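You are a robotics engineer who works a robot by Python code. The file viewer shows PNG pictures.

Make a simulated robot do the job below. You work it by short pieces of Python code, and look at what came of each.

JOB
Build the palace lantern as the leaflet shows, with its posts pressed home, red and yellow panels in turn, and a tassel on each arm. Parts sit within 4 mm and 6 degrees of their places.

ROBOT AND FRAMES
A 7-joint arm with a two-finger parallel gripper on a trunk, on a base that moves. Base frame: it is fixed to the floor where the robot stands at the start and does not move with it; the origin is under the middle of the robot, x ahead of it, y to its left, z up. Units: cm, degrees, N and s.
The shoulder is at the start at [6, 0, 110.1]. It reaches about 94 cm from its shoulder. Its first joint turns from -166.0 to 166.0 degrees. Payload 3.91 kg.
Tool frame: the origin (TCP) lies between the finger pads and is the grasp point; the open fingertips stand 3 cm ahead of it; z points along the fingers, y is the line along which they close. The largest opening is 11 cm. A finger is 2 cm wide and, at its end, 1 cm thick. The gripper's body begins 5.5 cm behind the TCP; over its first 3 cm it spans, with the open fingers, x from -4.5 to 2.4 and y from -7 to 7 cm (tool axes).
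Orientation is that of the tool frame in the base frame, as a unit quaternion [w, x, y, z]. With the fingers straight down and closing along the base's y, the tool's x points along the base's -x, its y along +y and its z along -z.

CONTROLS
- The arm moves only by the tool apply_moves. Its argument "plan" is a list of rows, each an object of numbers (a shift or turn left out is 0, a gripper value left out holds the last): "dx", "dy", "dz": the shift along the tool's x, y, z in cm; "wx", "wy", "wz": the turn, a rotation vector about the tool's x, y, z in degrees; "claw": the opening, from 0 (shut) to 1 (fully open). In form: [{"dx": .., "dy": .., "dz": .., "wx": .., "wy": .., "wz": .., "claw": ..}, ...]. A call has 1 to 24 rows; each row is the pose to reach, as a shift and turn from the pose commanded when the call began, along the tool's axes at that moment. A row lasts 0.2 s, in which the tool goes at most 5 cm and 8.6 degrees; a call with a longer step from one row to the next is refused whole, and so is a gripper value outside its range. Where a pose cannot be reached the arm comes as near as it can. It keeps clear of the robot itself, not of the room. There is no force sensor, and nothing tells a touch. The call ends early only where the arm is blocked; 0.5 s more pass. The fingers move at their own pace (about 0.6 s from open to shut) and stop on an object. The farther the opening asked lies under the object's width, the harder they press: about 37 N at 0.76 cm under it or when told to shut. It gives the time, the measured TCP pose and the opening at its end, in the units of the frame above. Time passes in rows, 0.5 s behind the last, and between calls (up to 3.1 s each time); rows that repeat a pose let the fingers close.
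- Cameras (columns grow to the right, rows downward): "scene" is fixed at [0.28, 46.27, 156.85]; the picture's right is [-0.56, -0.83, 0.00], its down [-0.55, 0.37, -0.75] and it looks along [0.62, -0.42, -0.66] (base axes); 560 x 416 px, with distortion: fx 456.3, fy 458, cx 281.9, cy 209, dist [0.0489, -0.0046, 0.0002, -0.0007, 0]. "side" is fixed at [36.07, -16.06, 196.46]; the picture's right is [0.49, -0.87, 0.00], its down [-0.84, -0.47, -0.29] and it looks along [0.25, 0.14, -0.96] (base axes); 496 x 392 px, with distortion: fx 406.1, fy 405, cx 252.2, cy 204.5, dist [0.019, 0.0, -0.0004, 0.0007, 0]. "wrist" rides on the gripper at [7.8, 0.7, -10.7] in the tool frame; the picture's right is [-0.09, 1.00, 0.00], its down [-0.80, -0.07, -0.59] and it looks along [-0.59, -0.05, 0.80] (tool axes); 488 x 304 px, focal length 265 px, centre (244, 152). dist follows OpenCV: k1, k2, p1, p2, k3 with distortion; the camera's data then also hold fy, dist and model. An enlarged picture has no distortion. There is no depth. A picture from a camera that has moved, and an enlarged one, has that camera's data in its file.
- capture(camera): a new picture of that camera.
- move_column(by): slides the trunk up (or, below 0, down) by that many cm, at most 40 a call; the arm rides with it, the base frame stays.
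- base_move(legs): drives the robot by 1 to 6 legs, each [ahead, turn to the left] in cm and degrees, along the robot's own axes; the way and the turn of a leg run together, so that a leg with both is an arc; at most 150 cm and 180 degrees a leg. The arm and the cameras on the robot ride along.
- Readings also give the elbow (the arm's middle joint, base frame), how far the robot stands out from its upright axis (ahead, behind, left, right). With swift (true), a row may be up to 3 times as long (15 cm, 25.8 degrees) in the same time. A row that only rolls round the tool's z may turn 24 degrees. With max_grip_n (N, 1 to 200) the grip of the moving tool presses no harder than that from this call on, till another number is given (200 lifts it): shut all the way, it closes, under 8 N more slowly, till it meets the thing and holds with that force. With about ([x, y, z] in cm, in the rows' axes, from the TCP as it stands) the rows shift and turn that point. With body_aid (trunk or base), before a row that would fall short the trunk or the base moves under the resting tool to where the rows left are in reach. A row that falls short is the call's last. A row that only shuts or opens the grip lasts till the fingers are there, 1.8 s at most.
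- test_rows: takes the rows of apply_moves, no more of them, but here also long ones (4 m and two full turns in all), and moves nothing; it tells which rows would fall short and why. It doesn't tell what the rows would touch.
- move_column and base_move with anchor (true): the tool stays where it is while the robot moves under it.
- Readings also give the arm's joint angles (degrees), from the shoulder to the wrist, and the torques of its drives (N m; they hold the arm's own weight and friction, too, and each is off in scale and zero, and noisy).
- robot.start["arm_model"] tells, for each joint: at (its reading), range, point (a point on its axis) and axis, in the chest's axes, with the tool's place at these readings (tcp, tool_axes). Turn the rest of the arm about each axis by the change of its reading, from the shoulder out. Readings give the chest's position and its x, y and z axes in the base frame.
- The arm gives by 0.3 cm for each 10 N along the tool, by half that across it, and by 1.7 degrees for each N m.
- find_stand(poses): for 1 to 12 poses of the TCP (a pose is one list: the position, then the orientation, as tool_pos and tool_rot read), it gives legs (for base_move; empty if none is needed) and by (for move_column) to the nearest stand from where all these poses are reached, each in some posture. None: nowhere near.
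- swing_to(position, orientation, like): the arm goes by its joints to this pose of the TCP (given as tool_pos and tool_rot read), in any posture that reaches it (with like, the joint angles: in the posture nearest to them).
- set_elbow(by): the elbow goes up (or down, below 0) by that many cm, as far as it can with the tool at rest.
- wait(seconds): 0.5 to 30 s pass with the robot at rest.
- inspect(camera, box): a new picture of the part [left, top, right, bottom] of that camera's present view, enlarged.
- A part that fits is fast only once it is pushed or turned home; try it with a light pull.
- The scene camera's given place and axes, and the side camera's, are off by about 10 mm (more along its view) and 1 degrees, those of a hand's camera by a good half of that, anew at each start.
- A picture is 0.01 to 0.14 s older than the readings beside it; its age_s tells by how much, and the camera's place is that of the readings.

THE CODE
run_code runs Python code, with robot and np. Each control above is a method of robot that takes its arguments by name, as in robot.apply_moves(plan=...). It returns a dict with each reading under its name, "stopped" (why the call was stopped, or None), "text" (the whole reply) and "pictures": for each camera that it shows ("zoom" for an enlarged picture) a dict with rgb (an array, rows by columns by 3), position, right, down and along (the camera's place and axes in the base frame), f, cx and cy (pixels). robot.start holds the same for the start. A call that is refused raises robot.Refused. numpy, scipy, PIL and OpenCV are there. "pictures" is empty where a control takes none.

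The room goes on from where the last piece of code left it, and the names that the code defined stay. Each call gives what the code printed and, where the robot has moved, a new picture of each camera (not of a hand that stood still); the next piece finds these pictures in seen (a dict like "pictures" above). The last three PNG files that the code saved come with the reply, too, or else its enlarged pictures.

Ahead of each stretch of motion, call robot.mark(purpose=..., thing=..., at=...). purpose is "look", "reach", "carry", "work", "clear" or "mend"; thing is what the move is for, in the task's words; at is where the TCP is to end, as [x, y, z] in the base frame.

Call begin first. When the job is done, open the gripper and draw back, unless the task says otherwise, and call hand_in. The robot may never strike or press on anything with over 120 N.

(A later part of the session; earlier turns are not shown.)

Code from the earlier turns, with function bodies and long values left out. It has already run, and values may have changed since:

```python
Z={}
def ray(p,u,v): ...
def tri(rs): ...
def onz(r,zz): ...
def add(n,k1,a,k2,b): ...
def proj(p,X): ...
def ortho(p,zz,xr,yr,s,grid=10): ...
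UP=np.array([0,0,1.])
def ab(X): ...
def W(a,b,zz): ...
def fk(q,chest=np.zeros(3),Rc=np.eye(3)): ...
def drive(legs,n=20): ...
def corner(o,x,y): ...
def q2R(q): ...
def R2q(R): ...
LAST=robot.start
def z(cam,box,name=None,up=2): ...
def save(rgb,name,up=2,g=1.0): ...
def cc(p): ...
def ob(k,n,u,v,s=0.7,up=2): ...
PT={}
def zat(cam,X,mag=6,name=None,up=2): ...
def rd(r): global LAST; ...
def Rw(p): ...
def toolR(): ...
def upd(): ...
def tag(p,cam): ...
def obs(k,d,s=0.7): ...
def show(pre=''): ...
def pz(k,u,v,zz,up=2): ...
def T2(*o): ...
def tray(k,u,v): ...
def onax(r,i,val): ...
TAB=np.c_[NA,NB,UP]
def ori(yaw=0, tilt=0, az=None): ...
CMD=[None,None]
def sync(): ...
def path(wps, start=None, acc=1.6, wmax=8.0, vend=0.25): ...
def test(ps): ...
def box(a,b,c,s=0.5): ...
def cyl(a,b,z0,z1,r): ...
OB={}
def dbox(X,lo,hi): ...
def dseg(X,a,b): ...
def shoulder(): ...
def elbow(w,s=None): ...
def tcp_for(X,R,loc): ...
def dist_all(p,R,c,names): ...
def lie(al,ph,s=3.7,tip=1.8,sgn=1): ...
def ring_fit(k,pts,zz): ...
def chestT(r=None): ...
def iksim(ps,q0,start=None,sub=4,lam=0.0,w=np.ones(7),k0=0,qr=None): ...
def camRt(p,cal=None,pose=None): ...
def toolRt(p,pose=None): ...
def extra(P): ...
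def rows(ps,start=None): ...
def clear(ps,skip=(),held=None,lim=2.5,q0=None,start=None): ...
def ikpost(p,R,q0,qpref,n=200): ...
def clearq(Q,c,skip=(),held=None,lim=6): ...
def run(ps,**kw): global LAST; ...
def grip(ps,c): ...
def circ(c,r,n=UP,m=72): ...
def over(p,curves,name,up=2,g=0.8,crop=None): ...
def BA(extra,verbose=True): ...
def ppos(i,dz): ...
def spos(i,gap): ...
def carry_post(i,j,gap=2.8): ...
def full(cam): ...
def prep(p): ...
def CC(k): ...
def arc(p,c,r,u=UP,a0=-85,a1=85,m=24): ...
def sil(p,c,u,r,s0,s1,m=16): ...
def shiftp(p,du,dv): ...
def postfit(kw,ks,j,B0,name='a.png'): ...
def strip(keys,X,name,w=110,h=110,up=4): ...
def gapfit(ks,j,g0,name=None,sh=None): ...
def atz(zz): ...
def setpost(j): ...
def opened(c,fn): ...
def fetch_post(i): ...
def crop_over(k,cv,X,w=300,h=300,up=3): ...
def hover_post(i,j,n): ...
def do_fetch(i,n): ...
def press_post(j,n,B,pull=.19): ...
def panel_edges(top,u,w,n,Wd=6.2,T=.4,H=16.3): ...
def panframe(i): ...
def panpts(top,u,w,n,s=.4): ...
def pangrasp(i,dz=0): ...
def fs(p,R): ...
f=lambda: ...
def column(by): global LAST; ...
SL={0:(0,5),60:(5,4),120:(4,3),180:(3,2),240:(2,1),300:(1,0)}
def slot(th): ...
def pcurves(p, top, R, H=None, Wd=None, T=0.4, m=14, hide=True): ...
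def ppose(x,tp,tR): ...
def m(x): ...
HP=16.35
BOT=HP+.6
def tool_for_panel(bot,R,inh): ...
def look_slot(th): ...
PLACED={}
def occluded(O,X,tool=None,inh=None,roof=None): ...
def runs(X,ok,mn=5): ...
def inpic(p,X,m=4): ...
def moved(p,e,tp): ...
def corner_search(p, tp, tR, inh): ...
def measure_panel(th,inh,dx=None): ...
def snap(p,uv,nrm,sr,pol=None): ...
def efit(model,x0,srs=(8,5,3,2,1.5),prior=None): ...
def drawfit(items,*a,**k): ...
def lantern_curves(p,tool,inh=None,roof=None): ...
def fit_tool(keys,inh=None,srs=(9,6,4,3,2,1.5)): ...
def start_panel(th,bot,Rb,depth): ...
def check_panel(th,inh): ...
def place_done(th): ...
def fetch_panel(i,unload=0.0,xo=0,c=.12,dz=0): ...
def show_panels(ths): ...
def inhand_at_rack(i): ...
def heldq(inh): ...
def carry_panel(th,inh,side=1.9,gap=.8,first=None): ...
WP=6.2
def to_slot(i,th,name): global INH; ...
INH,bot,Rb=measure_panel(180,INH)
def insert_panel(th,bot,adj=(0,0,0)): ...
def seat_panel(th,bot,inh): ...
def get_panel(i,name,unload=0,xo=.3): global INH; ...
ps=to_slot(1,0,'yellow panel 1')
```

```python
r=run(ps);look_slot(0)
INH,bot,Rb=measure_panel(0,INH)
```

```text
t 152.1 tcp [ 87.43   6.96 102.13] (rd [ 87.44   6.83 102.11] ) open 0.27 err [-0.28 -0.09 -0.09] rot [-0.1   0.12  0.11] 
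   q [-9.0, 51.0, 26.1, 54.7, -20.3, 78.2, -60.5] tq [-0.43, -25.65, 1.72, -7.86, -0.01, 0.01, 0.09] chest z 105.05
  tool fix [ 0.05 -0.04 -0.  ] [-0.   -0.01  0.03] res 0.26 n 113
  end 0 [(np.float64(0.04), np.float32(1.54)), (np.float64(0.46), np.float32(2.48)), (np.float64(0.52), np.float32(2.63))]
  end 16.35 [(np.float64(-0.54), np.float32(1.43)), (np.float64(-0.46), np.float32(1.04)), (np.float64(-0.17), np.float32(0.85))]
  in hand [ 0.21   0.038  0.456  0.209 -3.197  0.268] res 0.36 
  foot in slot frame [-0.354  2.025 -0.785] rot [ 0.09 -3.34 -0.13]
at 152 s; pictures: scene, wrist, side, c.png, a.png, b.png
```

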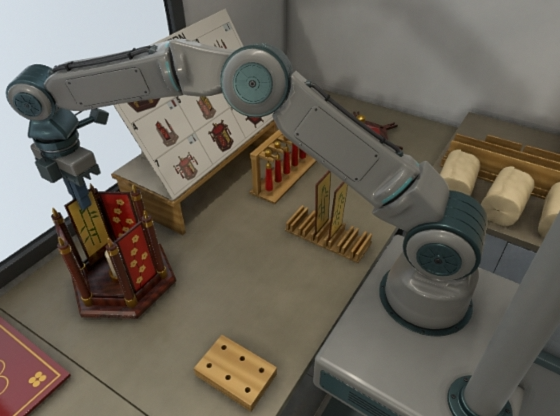

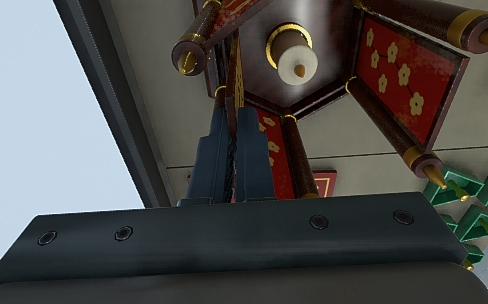

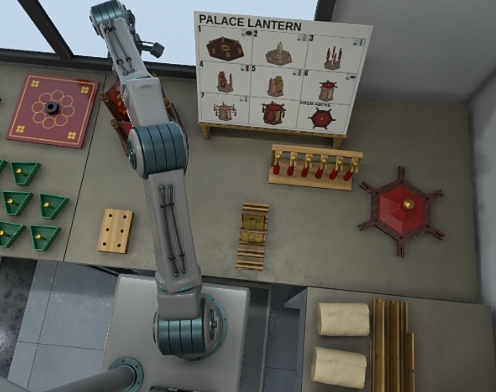

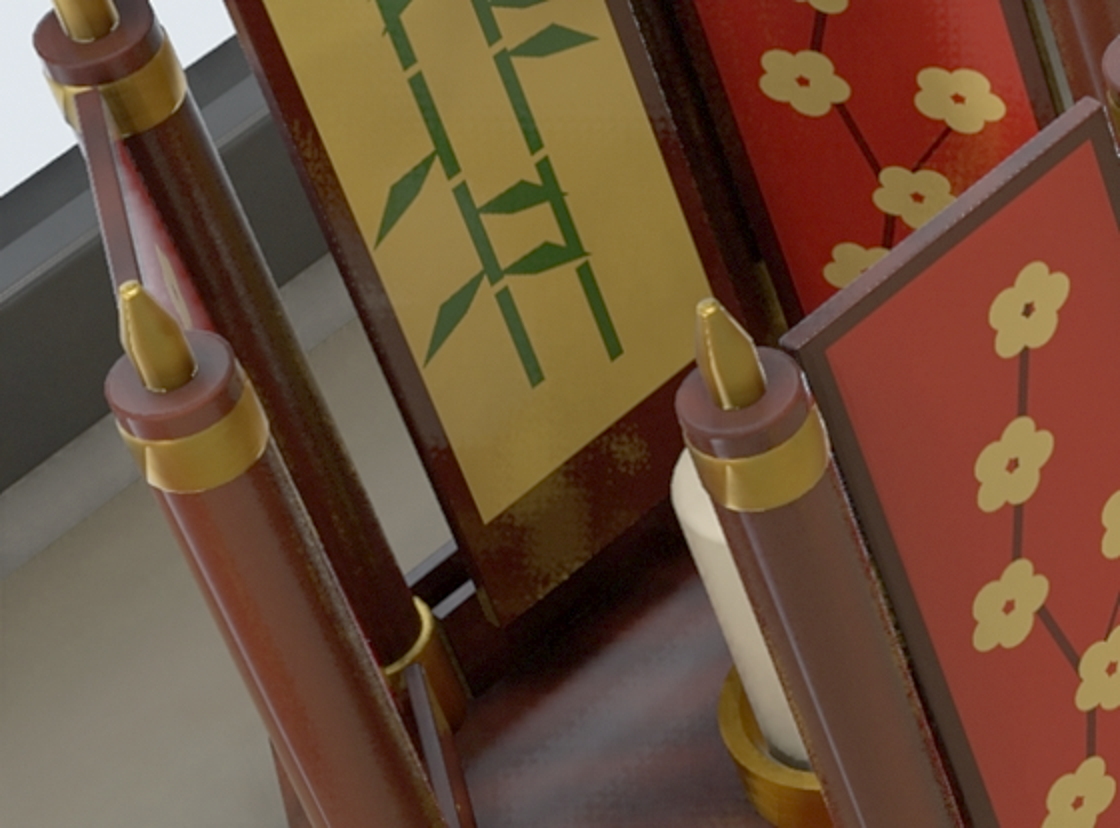

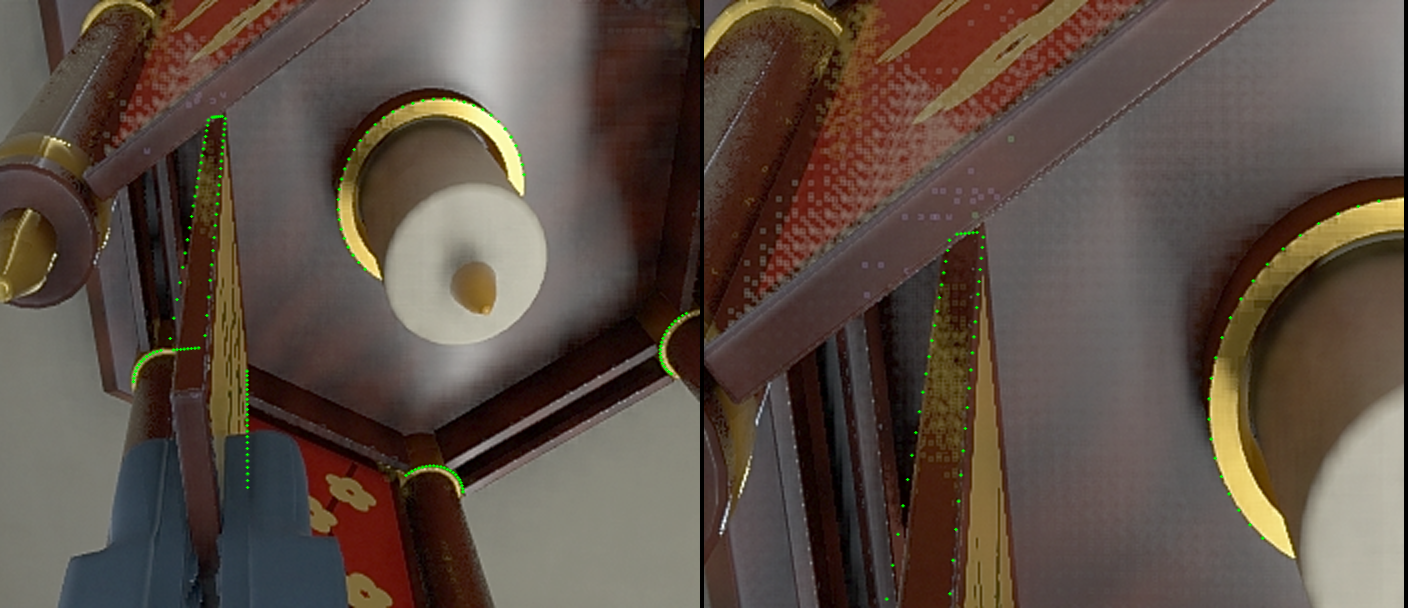

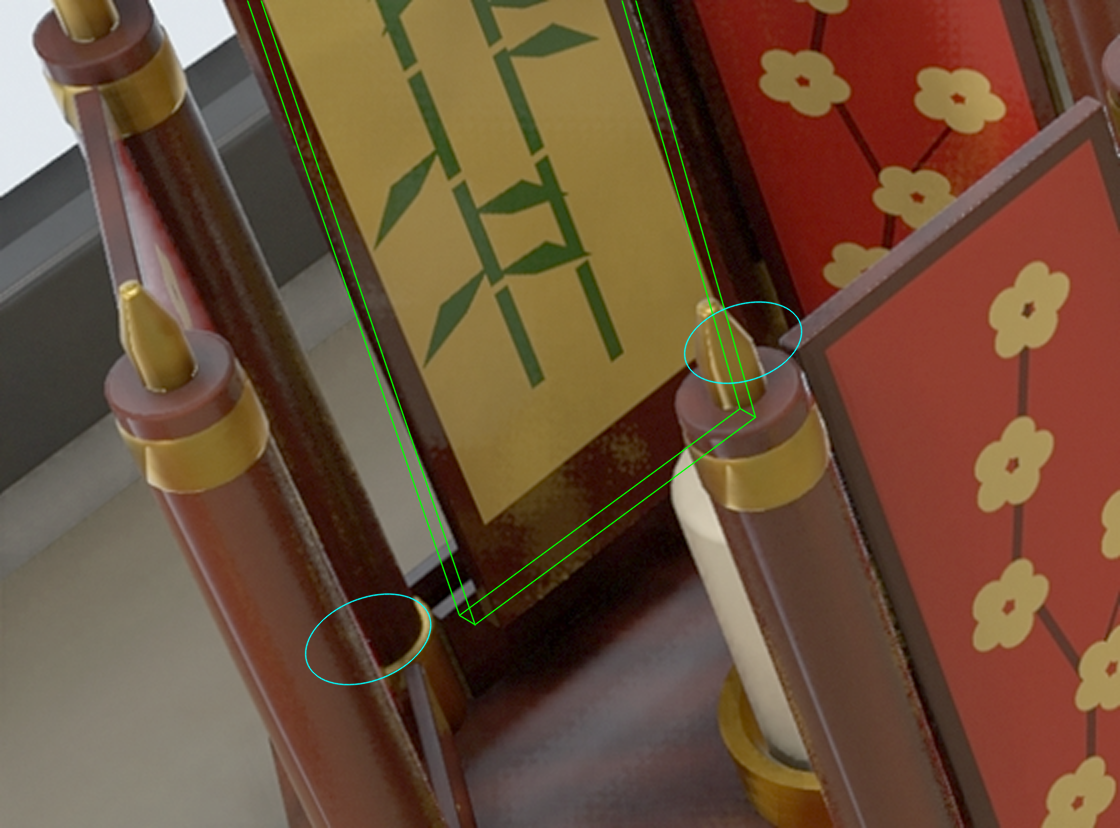

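```python
INH=np.array([-.2,0.01,.5,0,.148,0])
pg=CC('wg');print(corner_search([pg,pg],Z['wg']['tp'],Z['wg']['tR'],INH))
tp,tR,items,P=fit_tool(['wa0','wb0'],INH)
c,R0=slot(0);top,Rb=ppose(INH,tp,tR);print('foot',R0.T@(top+Rb[:,2]*HP-c))
# painted field, learnt from the near red panel's picture
p180=CC('sa180');c8,R8=slot(180);f8=c8+R8@[-.03,2.1,-.70]
for uv in[(495,536),(727,322)]:
    o,d=ray(p180,uv[0]/2,uv[1]/2);print('field corner',onax((R8.T@(o-f8),R8.T@d),1,.2))
p0=CC('sa0');bot=top+Rb[:,2]*HP
for uv in[(485,524),(497,626)]:
    o,d=ray(p0,uv[0]/2,uv[1]/2);print('here',onax((Rb.T@(o-bot),Rb.T@d),1,.2))
over('sa0',panel_edges(top,-Rb[:,2],Rb[:,0],Rb[:,1],WP,.4,HP)+[(circ(PT['S%d'%j],1.04),1) for j in SL[0]],'b.png',2,.65);save(Z['wg']['rgb'],'a.png',2,.65)
```

```text
end 0 [(np.float64(-0.05), np.float32(1.46)), (np.float64(0.39), np.float32(0.76))]
  end 16.35 [(np.float64(0.52), np.float32(1.25))]
[np.float64(-0.04999999999999949), np.float64(0.520000000000001)]
  tool fix [ 0.05 -0.04 -0.  ] [-0.   -0.01  0.03] res 0.26 n 113
foot [ 0.19   2.055 -0.714]
field corner [-2.612  0.2   -2.196]
field corner [ 2.699  0.2   -2.211]
here [-2.806  0.2   -2.069]
here [-3.318  0.2    0.067]
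at 152 s; pictures: b.png, a.png
```

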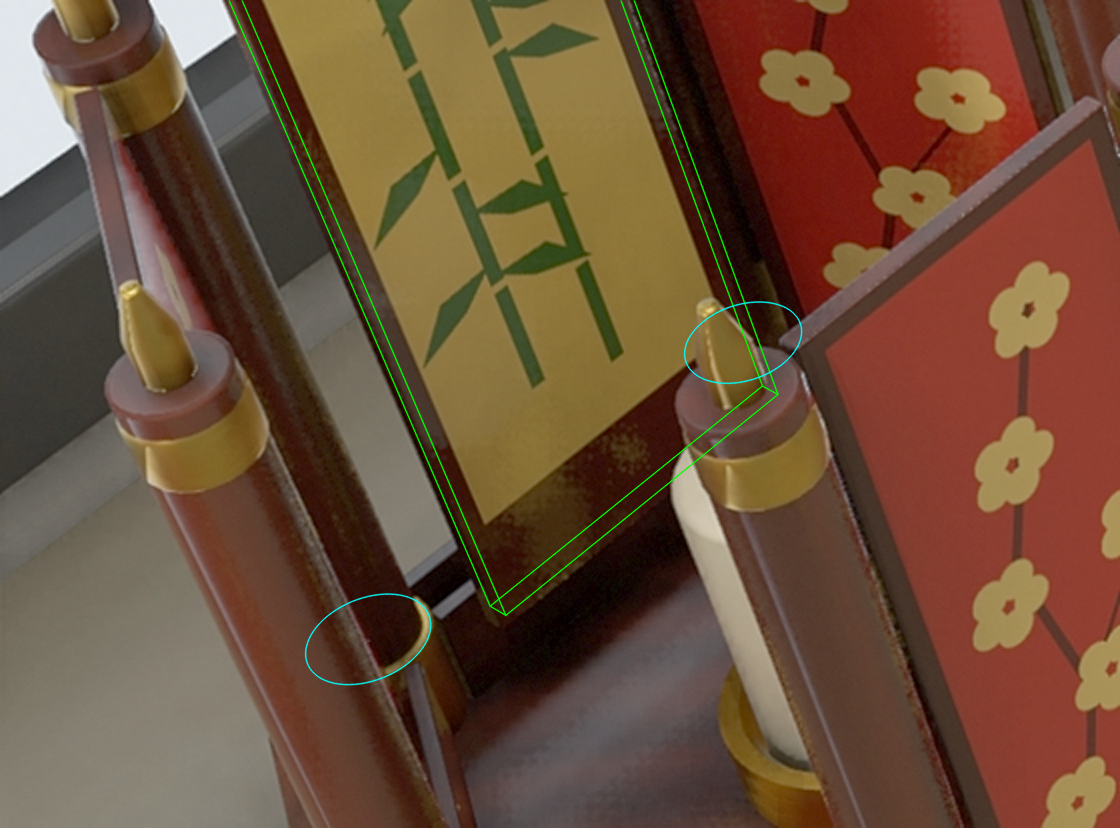

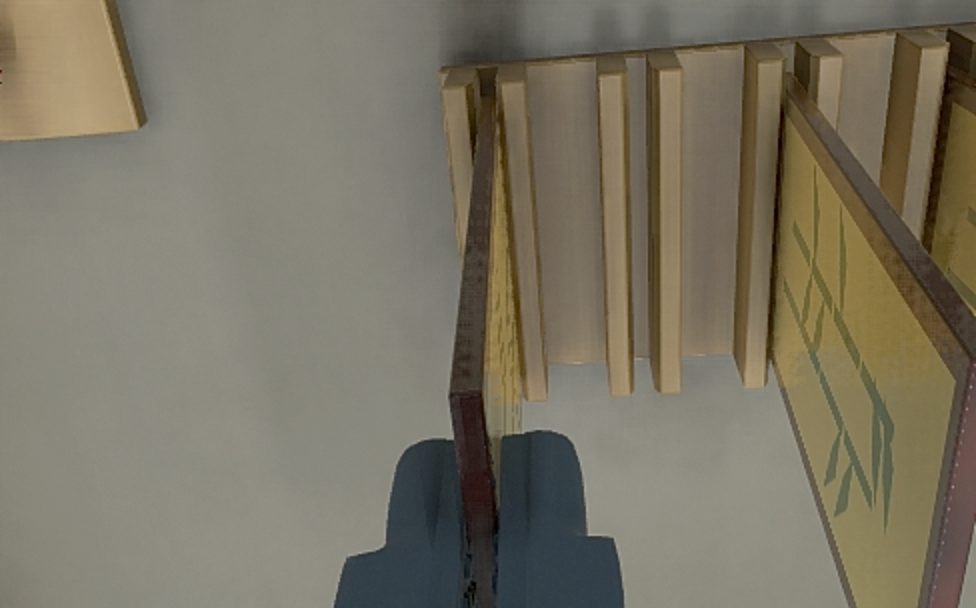

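```python
INH=np.array([-.25,0.01,.58,0,-.04,0]);top,Rb=ppose(INH,tp,tR);bot=top+Rb[:,2]*HP;print(R0.T@(bot-c))
insert_panel(0,bot)
```

```text
[ 0.086  2.056 -0.635]
t 153.9 tcp [ 89.62   7.17 100.84] (rd [ 89.49   7.05 100.85] ) open 0.27 err [-0.15  0.05 -0.25] rot [-0.42  0.09  0.13] 
   q [-10.7, 56.1, 25.3, 46.2, -21.1, 81.3, -62.1] tq [-1.74, -26.0, 1.98, -8.93, 0.31, -0.08, 0.11] chest z 105.05
  tool fix [-0.08 -0.06  0.05] [-0.    0.    0.02] res 0.26 n 71
  foot [-0.025 -0.012  0.606] rot [-0.09  0.13 -0.41]
t 154.7 tcp [89.57  7.07 99.34] (rd [89.58  7.11 99.42] ) open 0.27 err [-0.19 -0.04 -0.11] rot [-0.35  0.08  0.17] 
   q [-10.4, 56.5, 25.1, 48.0, -21.2, 79.1, -61.8] tq [-1.26, -26.31, 2.54, -8.15, 0.45, -0.33, 0.04] chest z 105.05
  tool fix [-0.02  0.03  0.02] [0.   0.   0.01] res 0.24 n 73
  foot [-0.033 -0.018  2.139] rot [-0.08  0.06 -0.45]
  depth 2.14, J2 load change -0.3
at 155 s; pictures: scene, wrist, side, a.png, b.png
```

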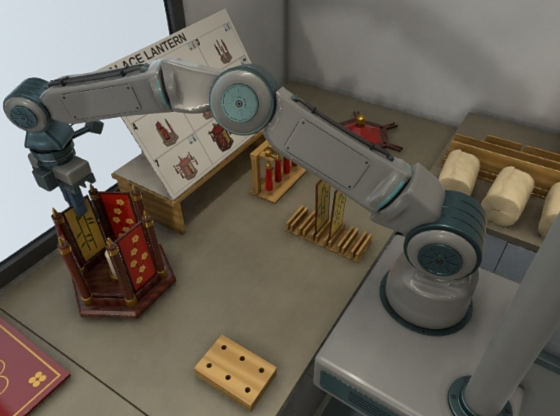

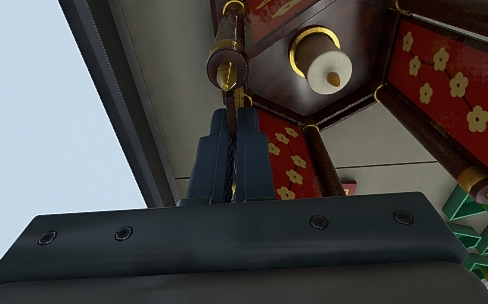

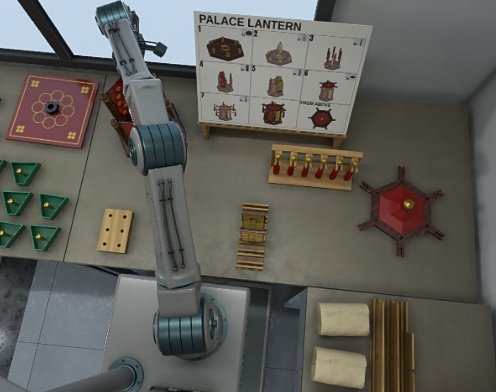

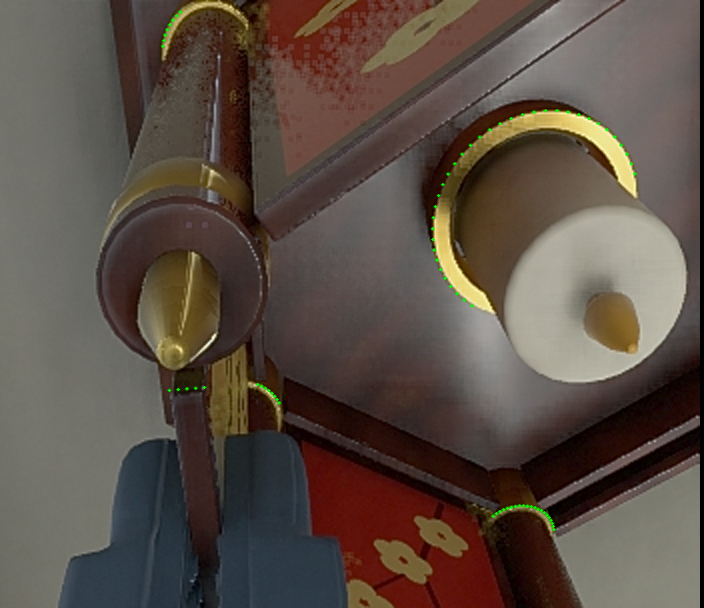

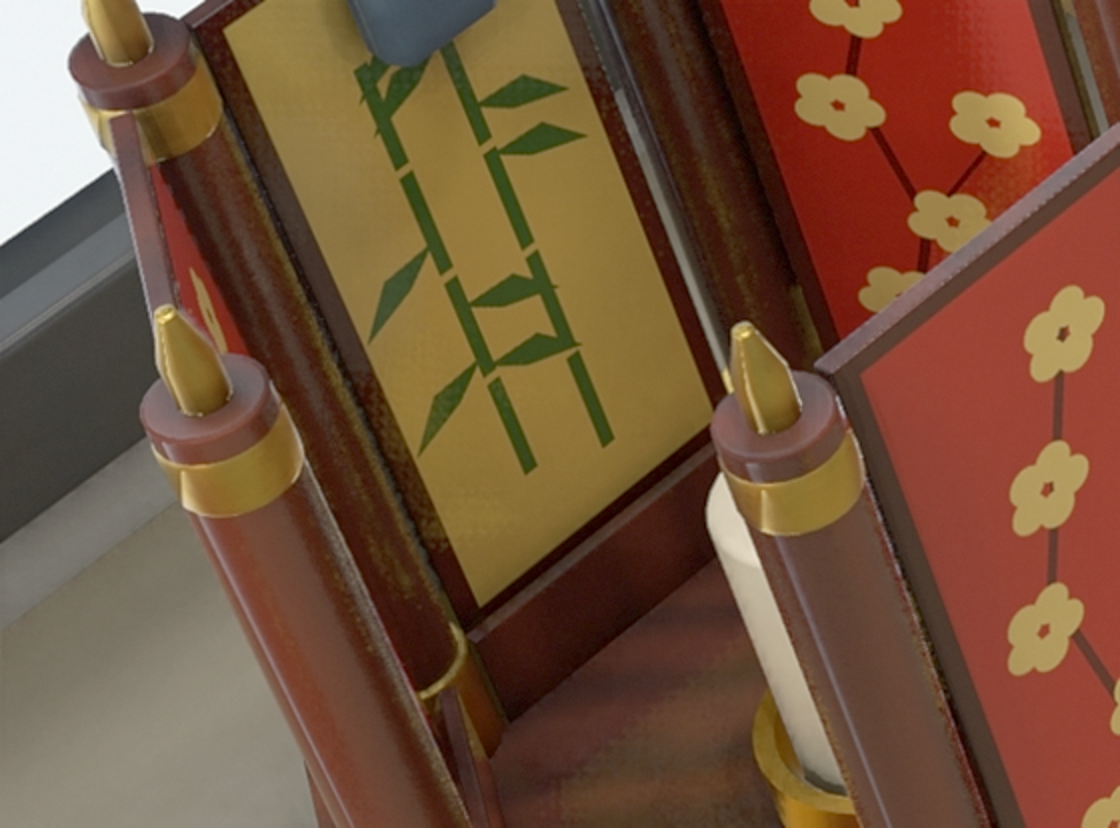

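```python
print(PLACED); print(ab(CMD[0]) if isinstance(CMD,(list,tuple)) else CMD)
```

```text
{300: (array([78.226, 35.216, 98.694]), array([[-0.598, -0.801, -0.   ],
       [-0.801,  0.598, -0.   ],
       [-0.   ,  0.   , -1.   ]])), 60: (array([73.191, 46.917, 98.694]), array([[ 0.993, -0.117, -0.   ],
       [-0.117, -0.993, -0.   ],
       [-0.   ,  0.   , -1.   ]])), 180: (array([65.574, 36.708, 98.694]), array([[ 0.395, -0.919, -0.   ],
       [-0.919, -0.395, -0.   ],
       [ 0.   ,  0.   , -1.   ]])), 0: (array([79.088, 42.518, 98.694]), array([[ 0.395, -0.919, -0.   ],
       [-0.919, -0.395, -0.   ],
       [-0.   ,  0.   , -1.   ]]))}
[89.764  7.111 99.441]
at 155 s; pictures: none, as the robot has not moved
```

```python
ps,g=fetch_panel(3,0,xo=.3);Q=clear(ps,lim=2);print(ab(g))
for p,R,c in ps: print(ab(p).round(1),round(c,2))
print(Q.round(0))
```

```text
20 rows, reach 34.5..71.2 {('L0', 'fing'): (2.0, 0), ('slot0', 'fing'): (0.39, 1), ('pan3', 'fing'): (0.0, 19)}
  q end [  39.    4.   17.  136.   -3.   42. -111.] min [ -12.   -1.   17.   40.  -21.   42. -113.] max [ 40.  57.  29. 136.  -0.  87. -62.] maxstep [ 5.  8.  3. 16.  3.  6.  8.] elbow [ 31. -19. 143.]
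[ 53.739 -28.026  97.75 ]
[89.8  7.1 99.4] 0.12
[ 89.8   7.1 100.3] 0.12
[ 89.8   7.1 102.4] 0.12
[ 89.6   6.9 105.3] 0.12
[ 86.7   4.7 106. ] 0.12
[ 82.9   1.7 106.3] 0.12
[ 79.3  -1.6 106.4] 0.12
[ 76.   -5.1 106.4] 0.12
[ 72.7  -8.7 106.3] 0.12
[ 69.5 -12.3 106.2] 0.12
[ 66.2 -15.8 106.1] 0.12
[ 63.  -19.4 106. ] 0.12
[ 59.7 -23.  105.9] 0.12
[ 56.7 -26.2 105.6] 0.12
[ 54.9 -27.5 103.7] 0.12
[ 54.  -28.  101.7] 0.12
[ 53.8 -28.  100.1] 0.12
[ 53.8 -28.   98.5] 0.12
[ 53.7 -28.   97.7] 0.12
[ 53.7 -28.   97.7] 0.0
[[ -11.   57.   25.   47.  -21.   79.  -62.]
 [ -11.   57.   25.   46.  -21.   80.  -62.]
 [ -11.   56.   25.   43.  -21.   84.  -63.]
 [ -12.   56.   26.   40.  -21.   87.  -63.]
 [  -7.   47.   27.   56.  -19.   81.  -62.]
 [  -1.   39.   28.   71.  -17.   75.  -63.]
 [   4.   32.   29.   82.  -15.   70.  -65.]
 [   9.   26.   29.   92.  -13.   66.  -68.]
 [  14.   21.   29.  100.  -11.   63.  -73.]
 [  20.   15.   29.  107.   -8.   61.  -79.]
 [  25.   10.   28.  113.   -5.   59.  -86.]
 [  30.    6.   26.  118.   -3.   58.  -93.]
 [  34.    2.   23.  123.   -1.   57. -101.]
 [  37.   -1.   20.  126.   -0.   57. -109.]
 [  39.   -1.   18.  130.   -0.   53. -112.]
 [  40.    0.   17.  133.   -1.   49. -113.]
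 [  40.    2.   17.  134.   -2.   46. -112.]
 [  39.    3.   17.  135.   -3.   43. -111.]
 [  39.    4.   17.  136.   -3.   42. -111.]
 [  39.    4.   17.  136.   -3.   42. -111.]]
at 155 s; pictures: none, as the robot has not moved
```

```python
get_panel(3,'second yellow panel')
show_panels([300,60,180,0]);save(Z['wg']['rgb'],'a.png',2,.65)
```

```text
20 rows, reach 34.5..71.2 {('slot0', 'fing'): (0.39, 1), ('pan3', 'fing'): (0.0, 19)}
  q end [  39.    4.   17.  136.   -3.   42. -111.] min [ -12.   -1.   17.   40.  -21.   42. -113.] max [ 40.  57.  29. 136.  -0.  87. -62.] maxstep [ 5.  8.  3. 16.  3.  6.  8.] elbow [ 31. -19. 143.]
t 159.7 tcp [ 53.41 -27.86  97.58] (rd [ 53.61 -27.74  97.85] ) open 0.27 err [-0.32  0.17 -0.17] rot [ 0.12 -0.24  0.11] 
   q [39.6, 4.1, 17.4, 136.6, -2.5, 41.2, -111.5] tq [-0.04, -8.91, -0.84, -6.32, 0.04, 0.12, 0.0] chest z 105.24
[-0.277  0.     0.582  0.     0.259  0.   ]
at 160 s; pictures: scene, wrist, side, b.png, c.png, a.png
```

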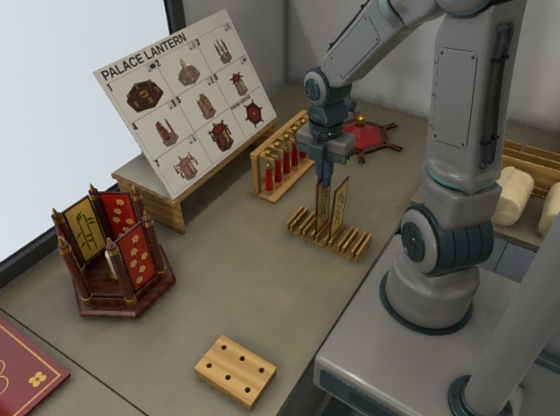

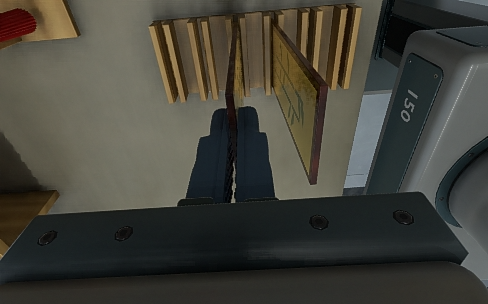

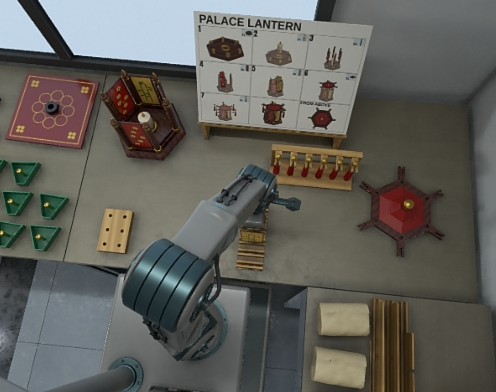

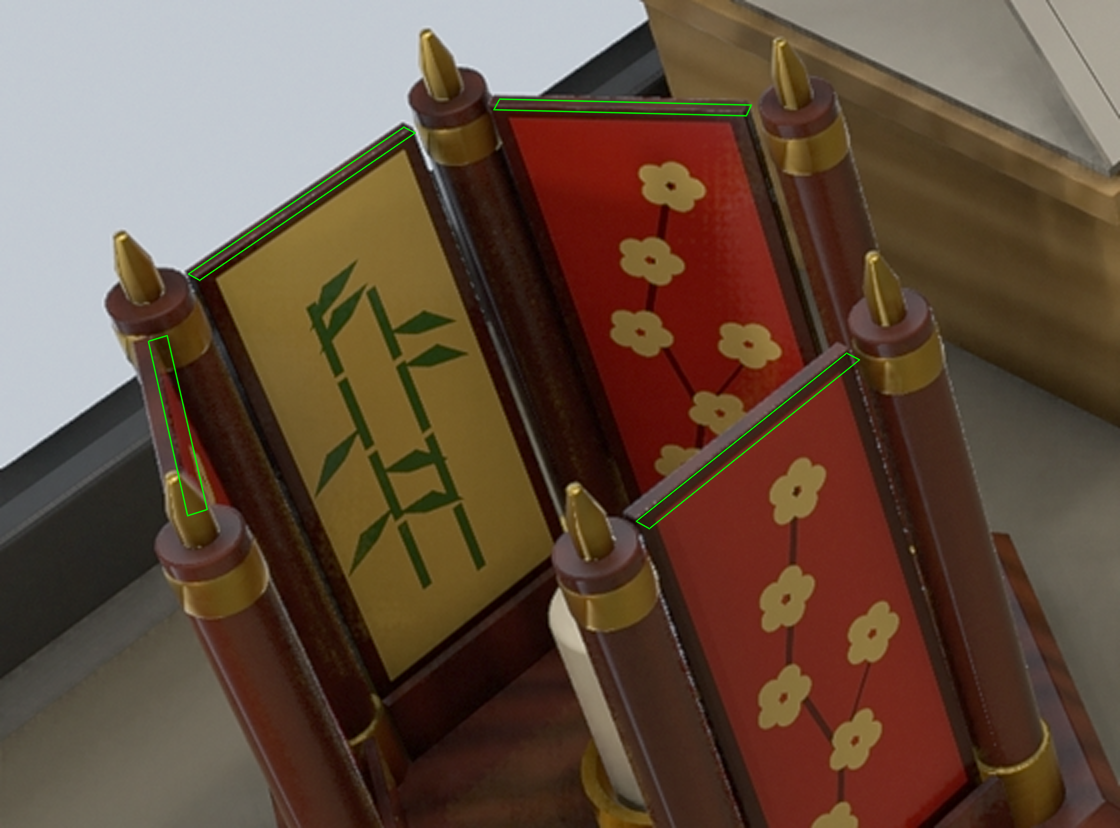

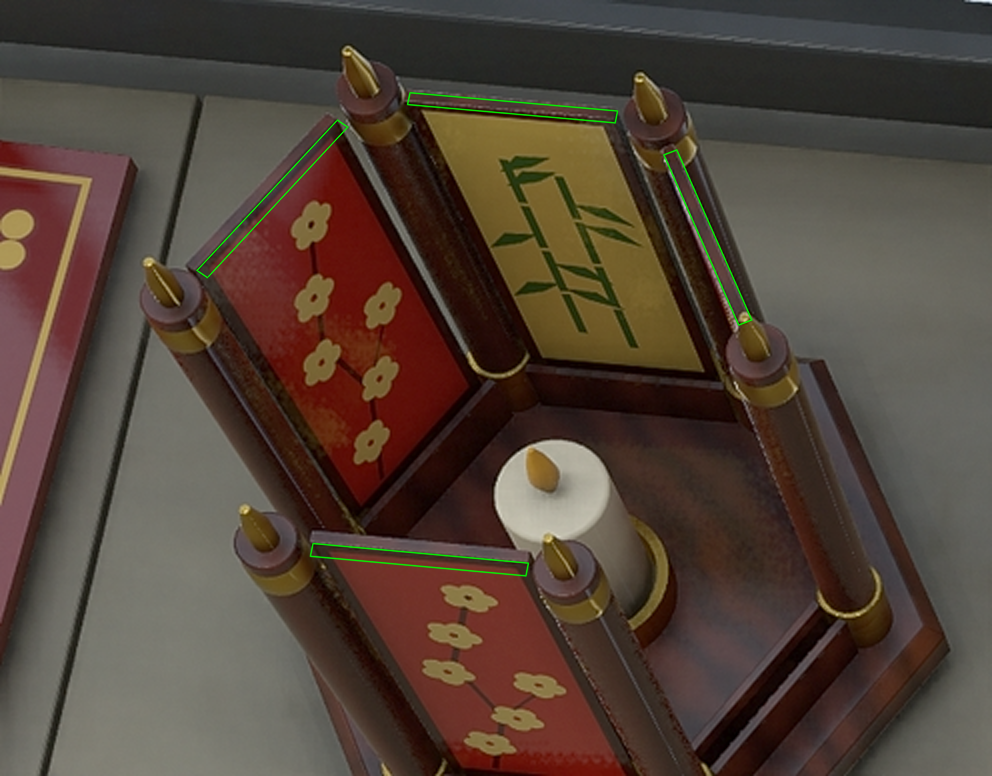

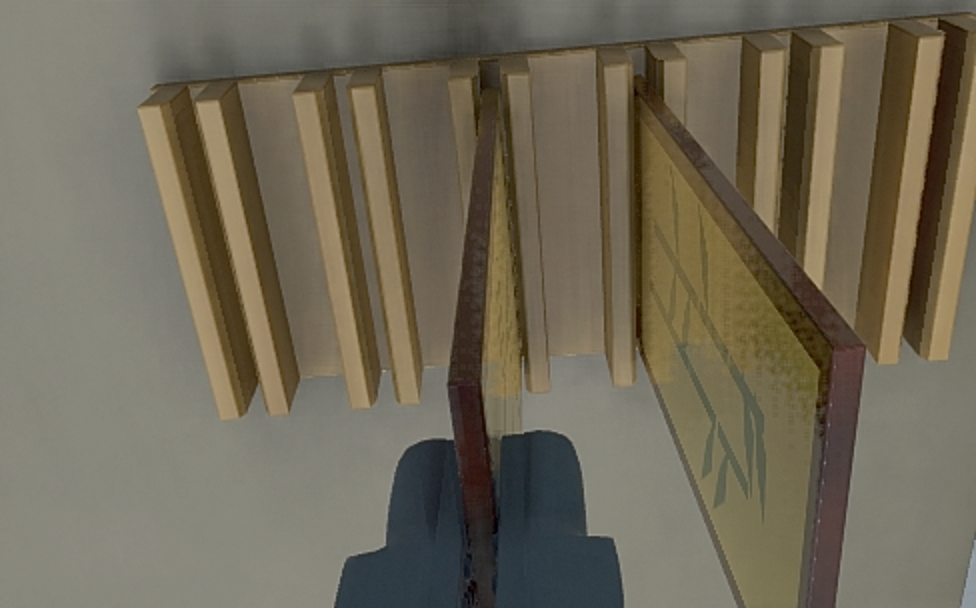

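```python
ps=to_slot(3,240,'second yellow panel')
for p,R,c in ps: print(ab(p).round(1))
print(ab(slot(240)[0]), TAB.T@slot(240)[1])
print(iksim(ps,LAST['joint angles'],None).round(0))
```

```text
16 rows, reach 34.8..57.3 {('base', 'held'): (0.82, 15), ('L1', 'held'): (1.08, 15), ('L2', 'held'): (1.17, 15)}
  q end [   9.   34.   37.   89.  -21.   64. -118.] min [   9.   -5.   17.   89.  -21.   43. -121.] max [  40.   34.   38.  135.    3.   64. -101.] maxstep [3. 4. 4. 6. 3. 4. 6.] elbow [ 49. -17. 135.]
[ 53.8 -28.   98.6]
[ 53.9 -28.  100.5]
[ 54.1 -27.3 102.9]
[ 54.4 -23.6 103.9]
[ 54.9 -19.4 104.7]
[ 57.  -16.6 105. ]
[ 59.7 -14.9 105. ]
[ 62.3 -13.2 104.9]
[ 64.9 -11.6 104.9]
[ 67.6  -9.9 104.9]
[ 70.2  -8.2 104.9]
[ 72.8  -6.5 104.9]
[ 75.2  -4.7 104.6]
[ 76.5  -3.  103.7]
[ 77.5  -1.4 102.7]
[ 77.8  -0.8 102.3]
[78.428  0.998 84.564] [[ 0.863 -0.505  0.   ]
 [-0.505 -0.863  0.   ]
 [ 0.     0.    -1.   ]]
[[  40.    4.   17.  135.   -3.   43. -112.]
 [  40.    1.   17.  134.   -1.   47. -113.]
 [  39.   -1.   18.  132.   -0.   51. -113.]
 [  36.   -4.   21.  133.    1.   53. -107.]
 [  33.   -5.   25.  132.    3.   55. -102.]
 [  30.   -3.   28.  129.    2.   55. -101.]
 [  28.    1.   30.  125.   -1.   55. -103.]
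 [  26.    6.   32.  121.   -4.   56. -105.]
 [  24.   10.   34.  116.   -6.   57. -108.]
 [  22.   14.   35.  111.   -9.   58. -111.]
 [  20.   19.   36.  106.  -13.   60. -114.]
 [  18.   23.   37.  101.  -15.   62. -118.]
 [  15.   28.   38.   95.  -18.   64. -121.]
 [  12.   31.   37.   92.  -20.   64. -121.]
 [  10.   33.   37.   90.  -21.   64. -119.]
 [   9.   34.   37.   89.  -21.   64. -118.]]
at 160 s; pictures: none, as the robot has not moved
```

```python
run(ps);look_slot(240);INH,bot,Rb=measure_panel(240,INH)
```

```text
t 163.4 tcp [ 77.52  -0.63 102.22] (rd [ 77.59  -0.74 102.12] ) open 0.27 err [-0.31  0.18 -0.12] rot [ 0.    0.01 -0.24] 
   q [9.4, 34.0, 37.7, 89.6, -22.0, 64.3, -117.4] tq [-0.73, -18.11, 2.37, -7.95, 0.07, 0.02, 0.13] chest z 105.06
  tool fix [ 0.01 -0.11  0.01] [-0.01 -0.    0.01] res 0.30 n 63
  end 0 [(np.float64(-0.01), np.float32(0.99)), (np.float64(0.14), np.float32(1.69))]
  end 16.35 [(np.float64(0.12), np.float32(4.04))]
  in hand [-0.141  0.016  0.582 -0.054  0.182  0.079] res 0.26 
  foot in slot frame [-0.086  1.966 -0.739] rot [ 0.02 -0.13  0.04]
at 163 s; pictures: scene, wrist, side, c.png, a.png, b.png
```

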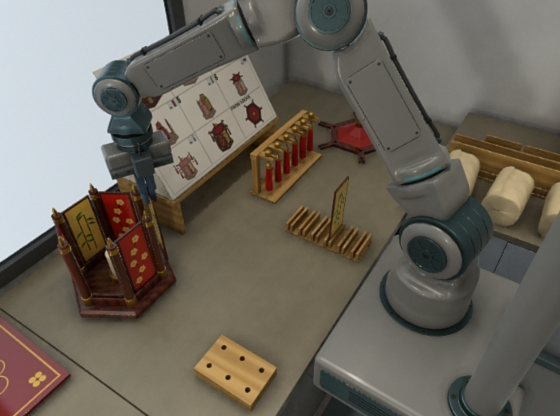

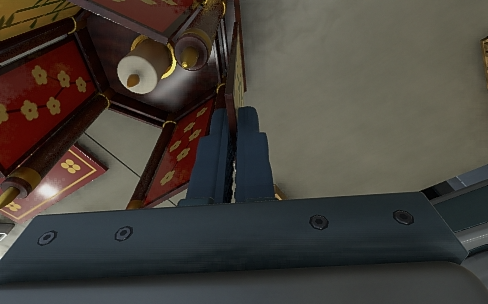

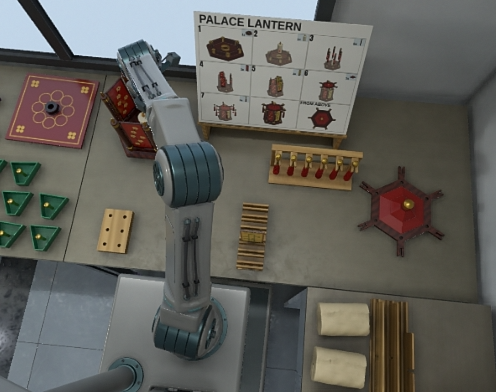

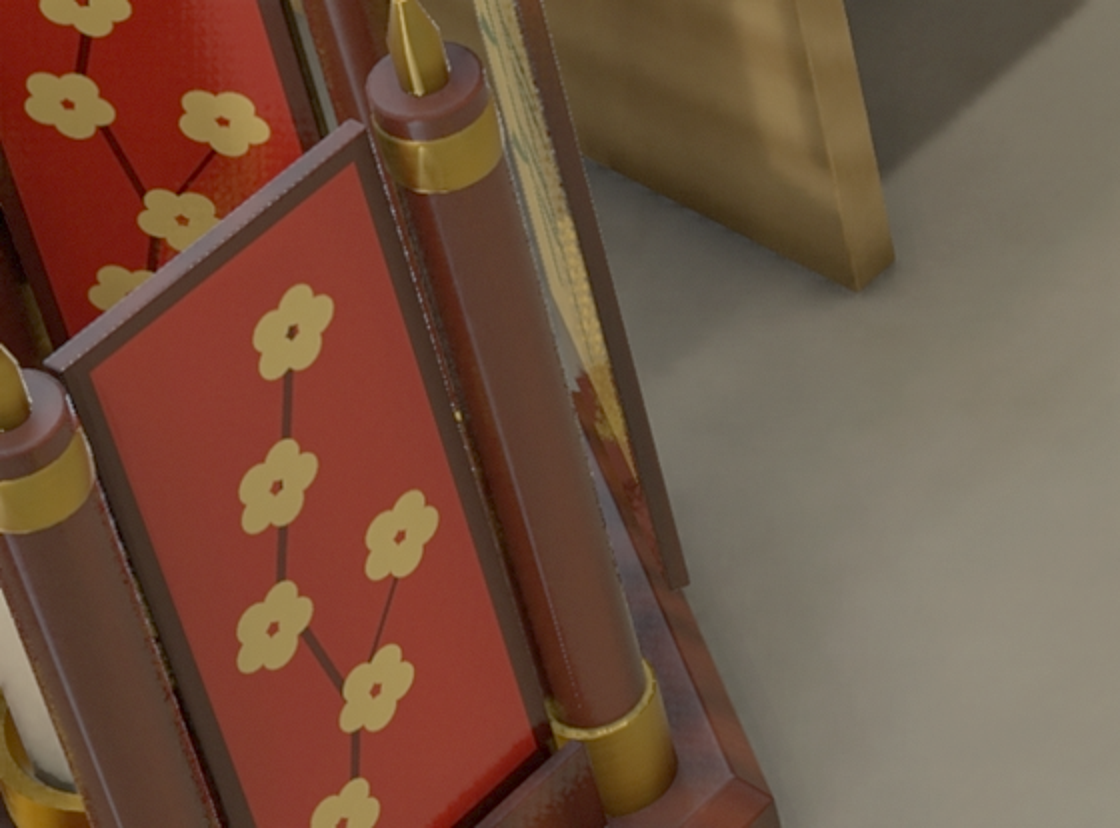

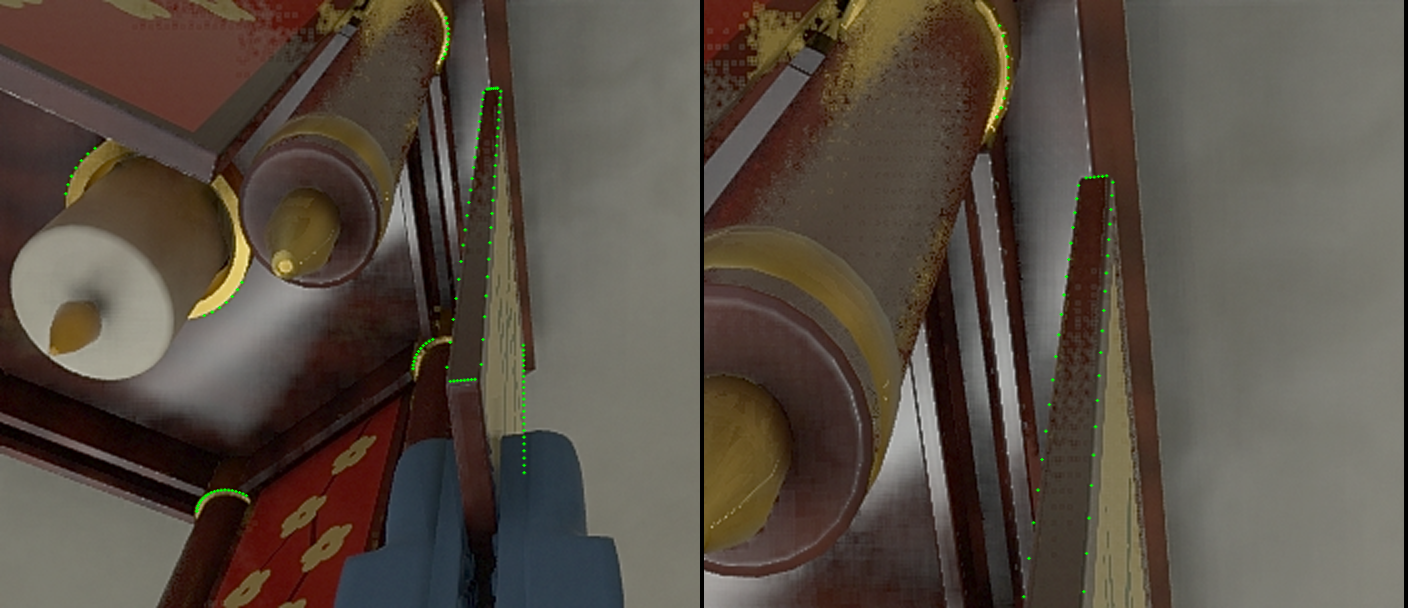

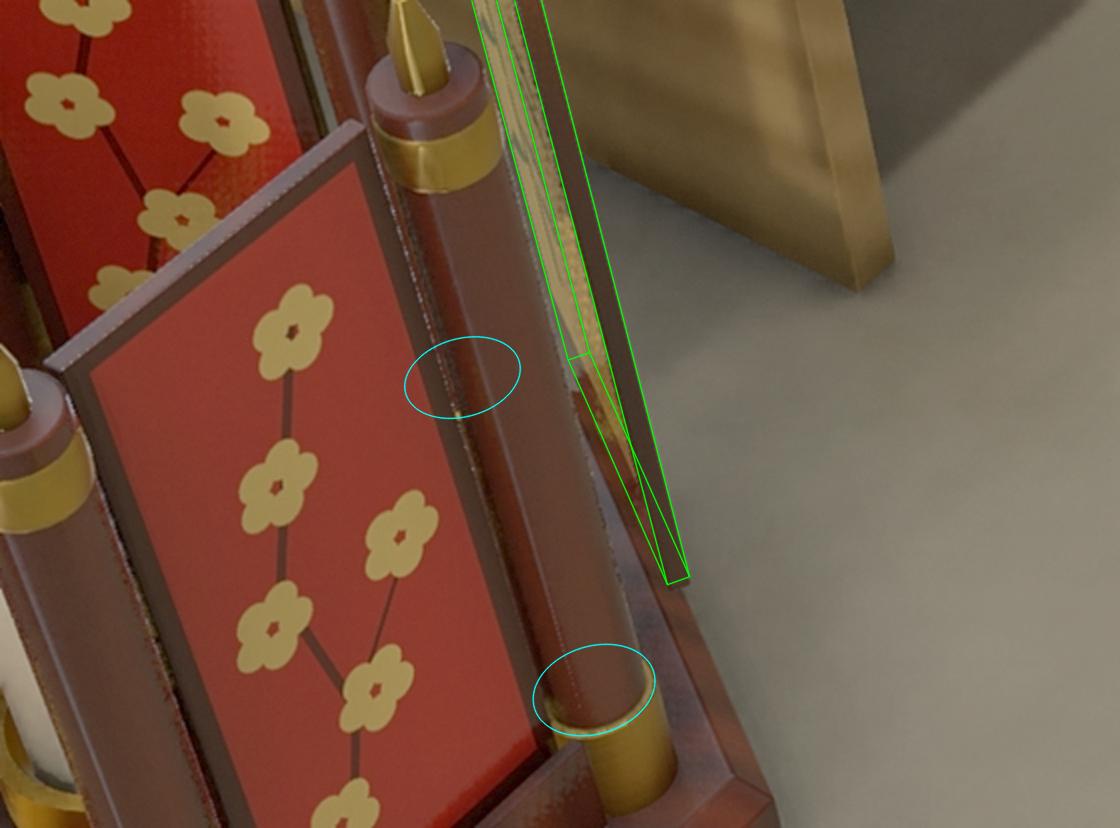

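```python
insert_panel(240,bot,adj=(-.04,0,0))
```

```text
t 165.1 tcp [ 78.73   0.91 101.02] (rd [ 78.73   0.93 101.03] ) open 0.27 err [-0.2   0.09 -0.08] rot [-0.07  0.15 -0.26] 
   q [6.6, 37.1, 36.8, 86.5, -23.3, 64.5, -115.8] tq [-1.0, -19.79, 2.25, -8.06, -0.04, -0.12, 0.12] chest z 105.06
  tool fix [ 0.01 -0.07 -0.01] [-0.   -0.    0.02] res 0.24 n 85
  foot [0.141 0.019 0.477] rot [-0.1  -0.21  0.05]
t 166.2 tcp [78.65  0.94 99.38] (rd [78.8   1.04 99.51] ) open 0.27 err [-0.24  0.09  0.05] rot [-0.25  0.08 -0.28] 
   q [6.2, 38.0, 36.2, 87.6, -24.1, 62.6, -115.1] tq [-0.47, -16.95, 2.16, -6.7, 0.23, -0.1, -0.01] chest z 105.08
  tool fix [0.03 0.   0.08] [0.01 0.   0.02] res 0.30 n 69
  foot [ 0.082 -0.008  2.031] rot [-0.22 -0.07  0.06]
  depth 2.03, J2 load change 2.8
at 166 s; pictures: scene, wrist, side, a.png, b.png
```

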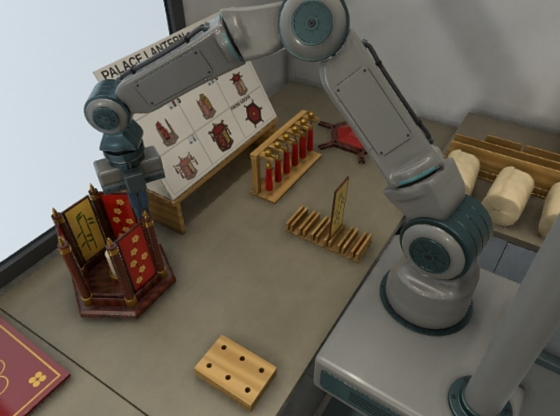

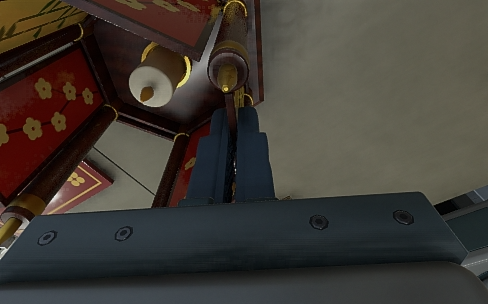

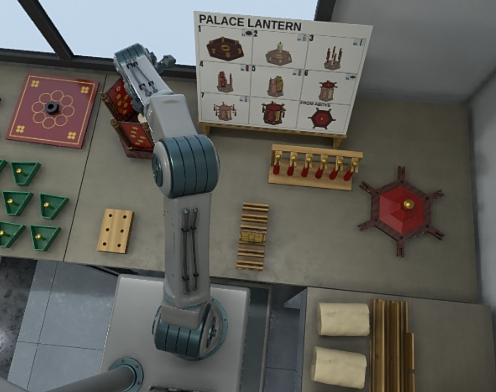

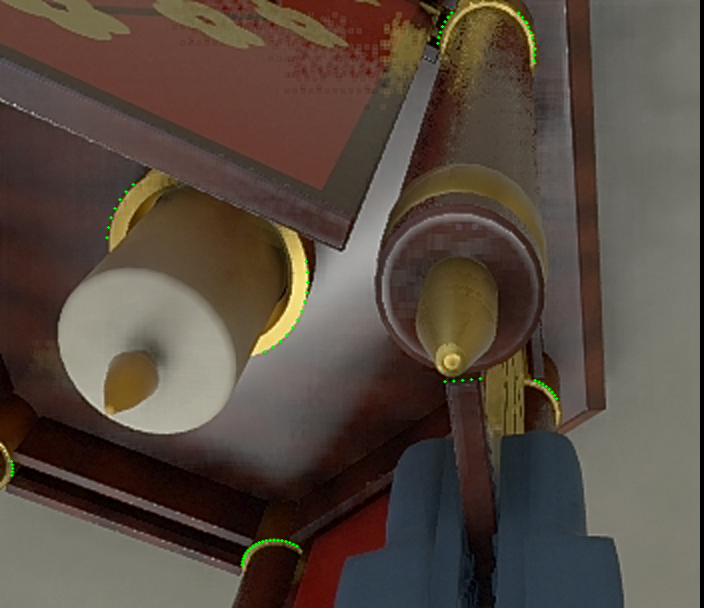

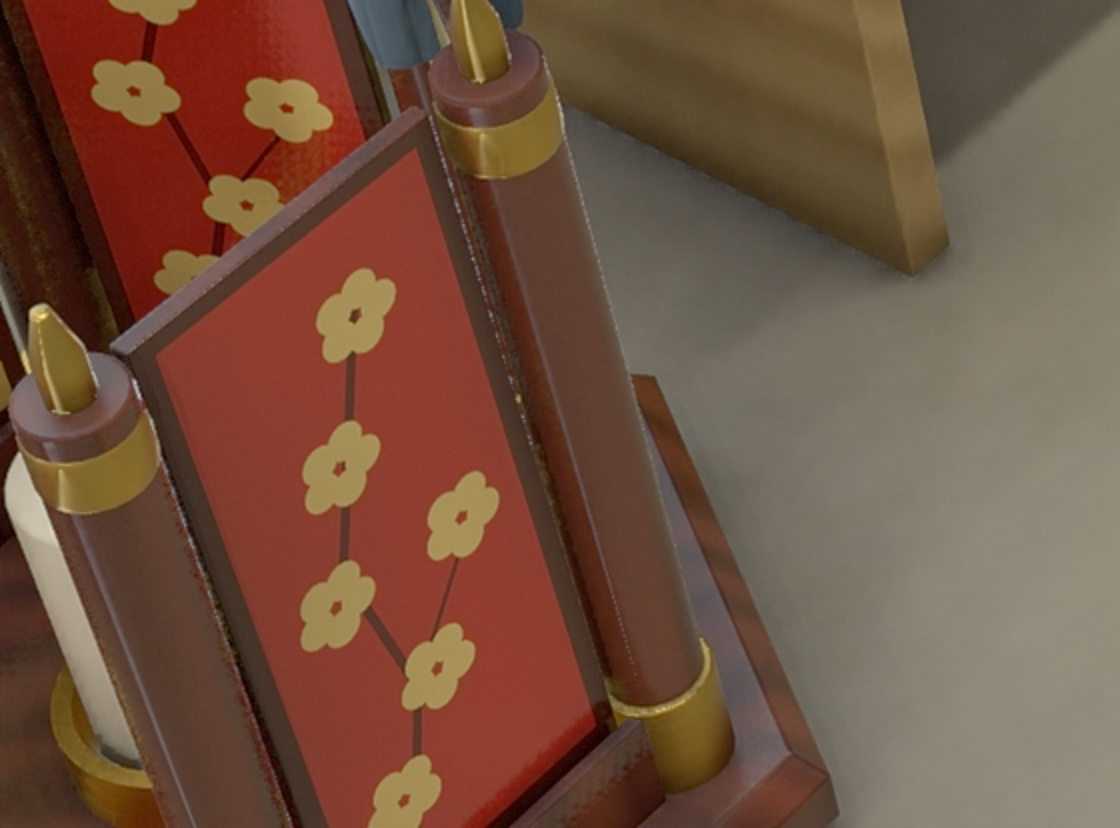

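```python
for xo in (.3,.7):
    ps,g=fetch_panel(4,0,xo=xo);Q=clear(ps,lim=1.5);print(ab(g))
print(Q.round(0))
test(ps)
```

```text
20 rows, reach 29.8..59.5 {('slot240', 'fing'): (0.54, 0), ('pan4', 'fing'): (0.0, 19)}
  q end [  48.   -3.   20.  144.    3.   37. -122.] min [   6.  -10.   19.   83.  -24.   37. -124.] max [  48.   38.   41.  144.    6.   69. -116.] maxstep [6. 7. 4. 9. 4. 4. 3.] elbow [ 27. -16. 143.]
[ 49.314 -28.025  97.75 ]
20 rows, reach 30.0..59.5 {('slot240', 'fing'): (0.54, 0), ('pan4', 'fing'): (0.0, 19)}
  q end [  49.   -3.   20.  144.    3.   37. -123.] min [   6.  -10.   19.   84.  -24.   37. -125.] max [  49.   38.   41.  144.    6.   69. -116.] maxstep [6. 7. 4. 9. 4. 4. 3.] elbow [ 27. -16. 143.]
[ 49.314 -28.425  97.75 ]
[[   6.   38.   36.   88.  -24.   62. -116.]
 [   7.   38.   37.   87.  -24.   63. -116.]
 [   7.   37.   37.   85.  -23.   66. -117.]
 [   7.   35.   38.   84.  -22.   69. -118.]
 [  11.   30.   39.   90.  -20.   67. -119.]
 [  17.   23.   41.   99.  -16.   64. -122.]
 [  23.   17.   41.  107.  -12.   61. -124.]
 [  28.   11.   40.  113.   -8.   58. -124.]
 [  31.    6.   38.  118.   -4.   57. -123.]
 [  35.    2.   35.  122.   -1.   55. -123.]
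 [  38.   -2.   32.  126.    2.   55. -123.]
 [  41.   -6.   29.  130.    4.   54. -123.]
 [  44.   -8.   25.  132.    5.   54. -123.]
 [  47.  -10.   21.  135.    6.   53. -122.]
 [  48.  -10.   20.  138.    5.   49. -124.]
 [  49.   -8.   19.  141.    5.   46. -125.]
 [  49.   -6.   19.  142.    4.   42. -124.]
 [  49.   -4.   20.  143.    4.   39. -123.]
 [  49.   -3.   20.  144.    3.   37. -123.]
 [  49.   -3.   20.  144.    3.   37. -123.]]
20 rows: every row is in reach
at 166 s; pictures: scene, wrist, side
```

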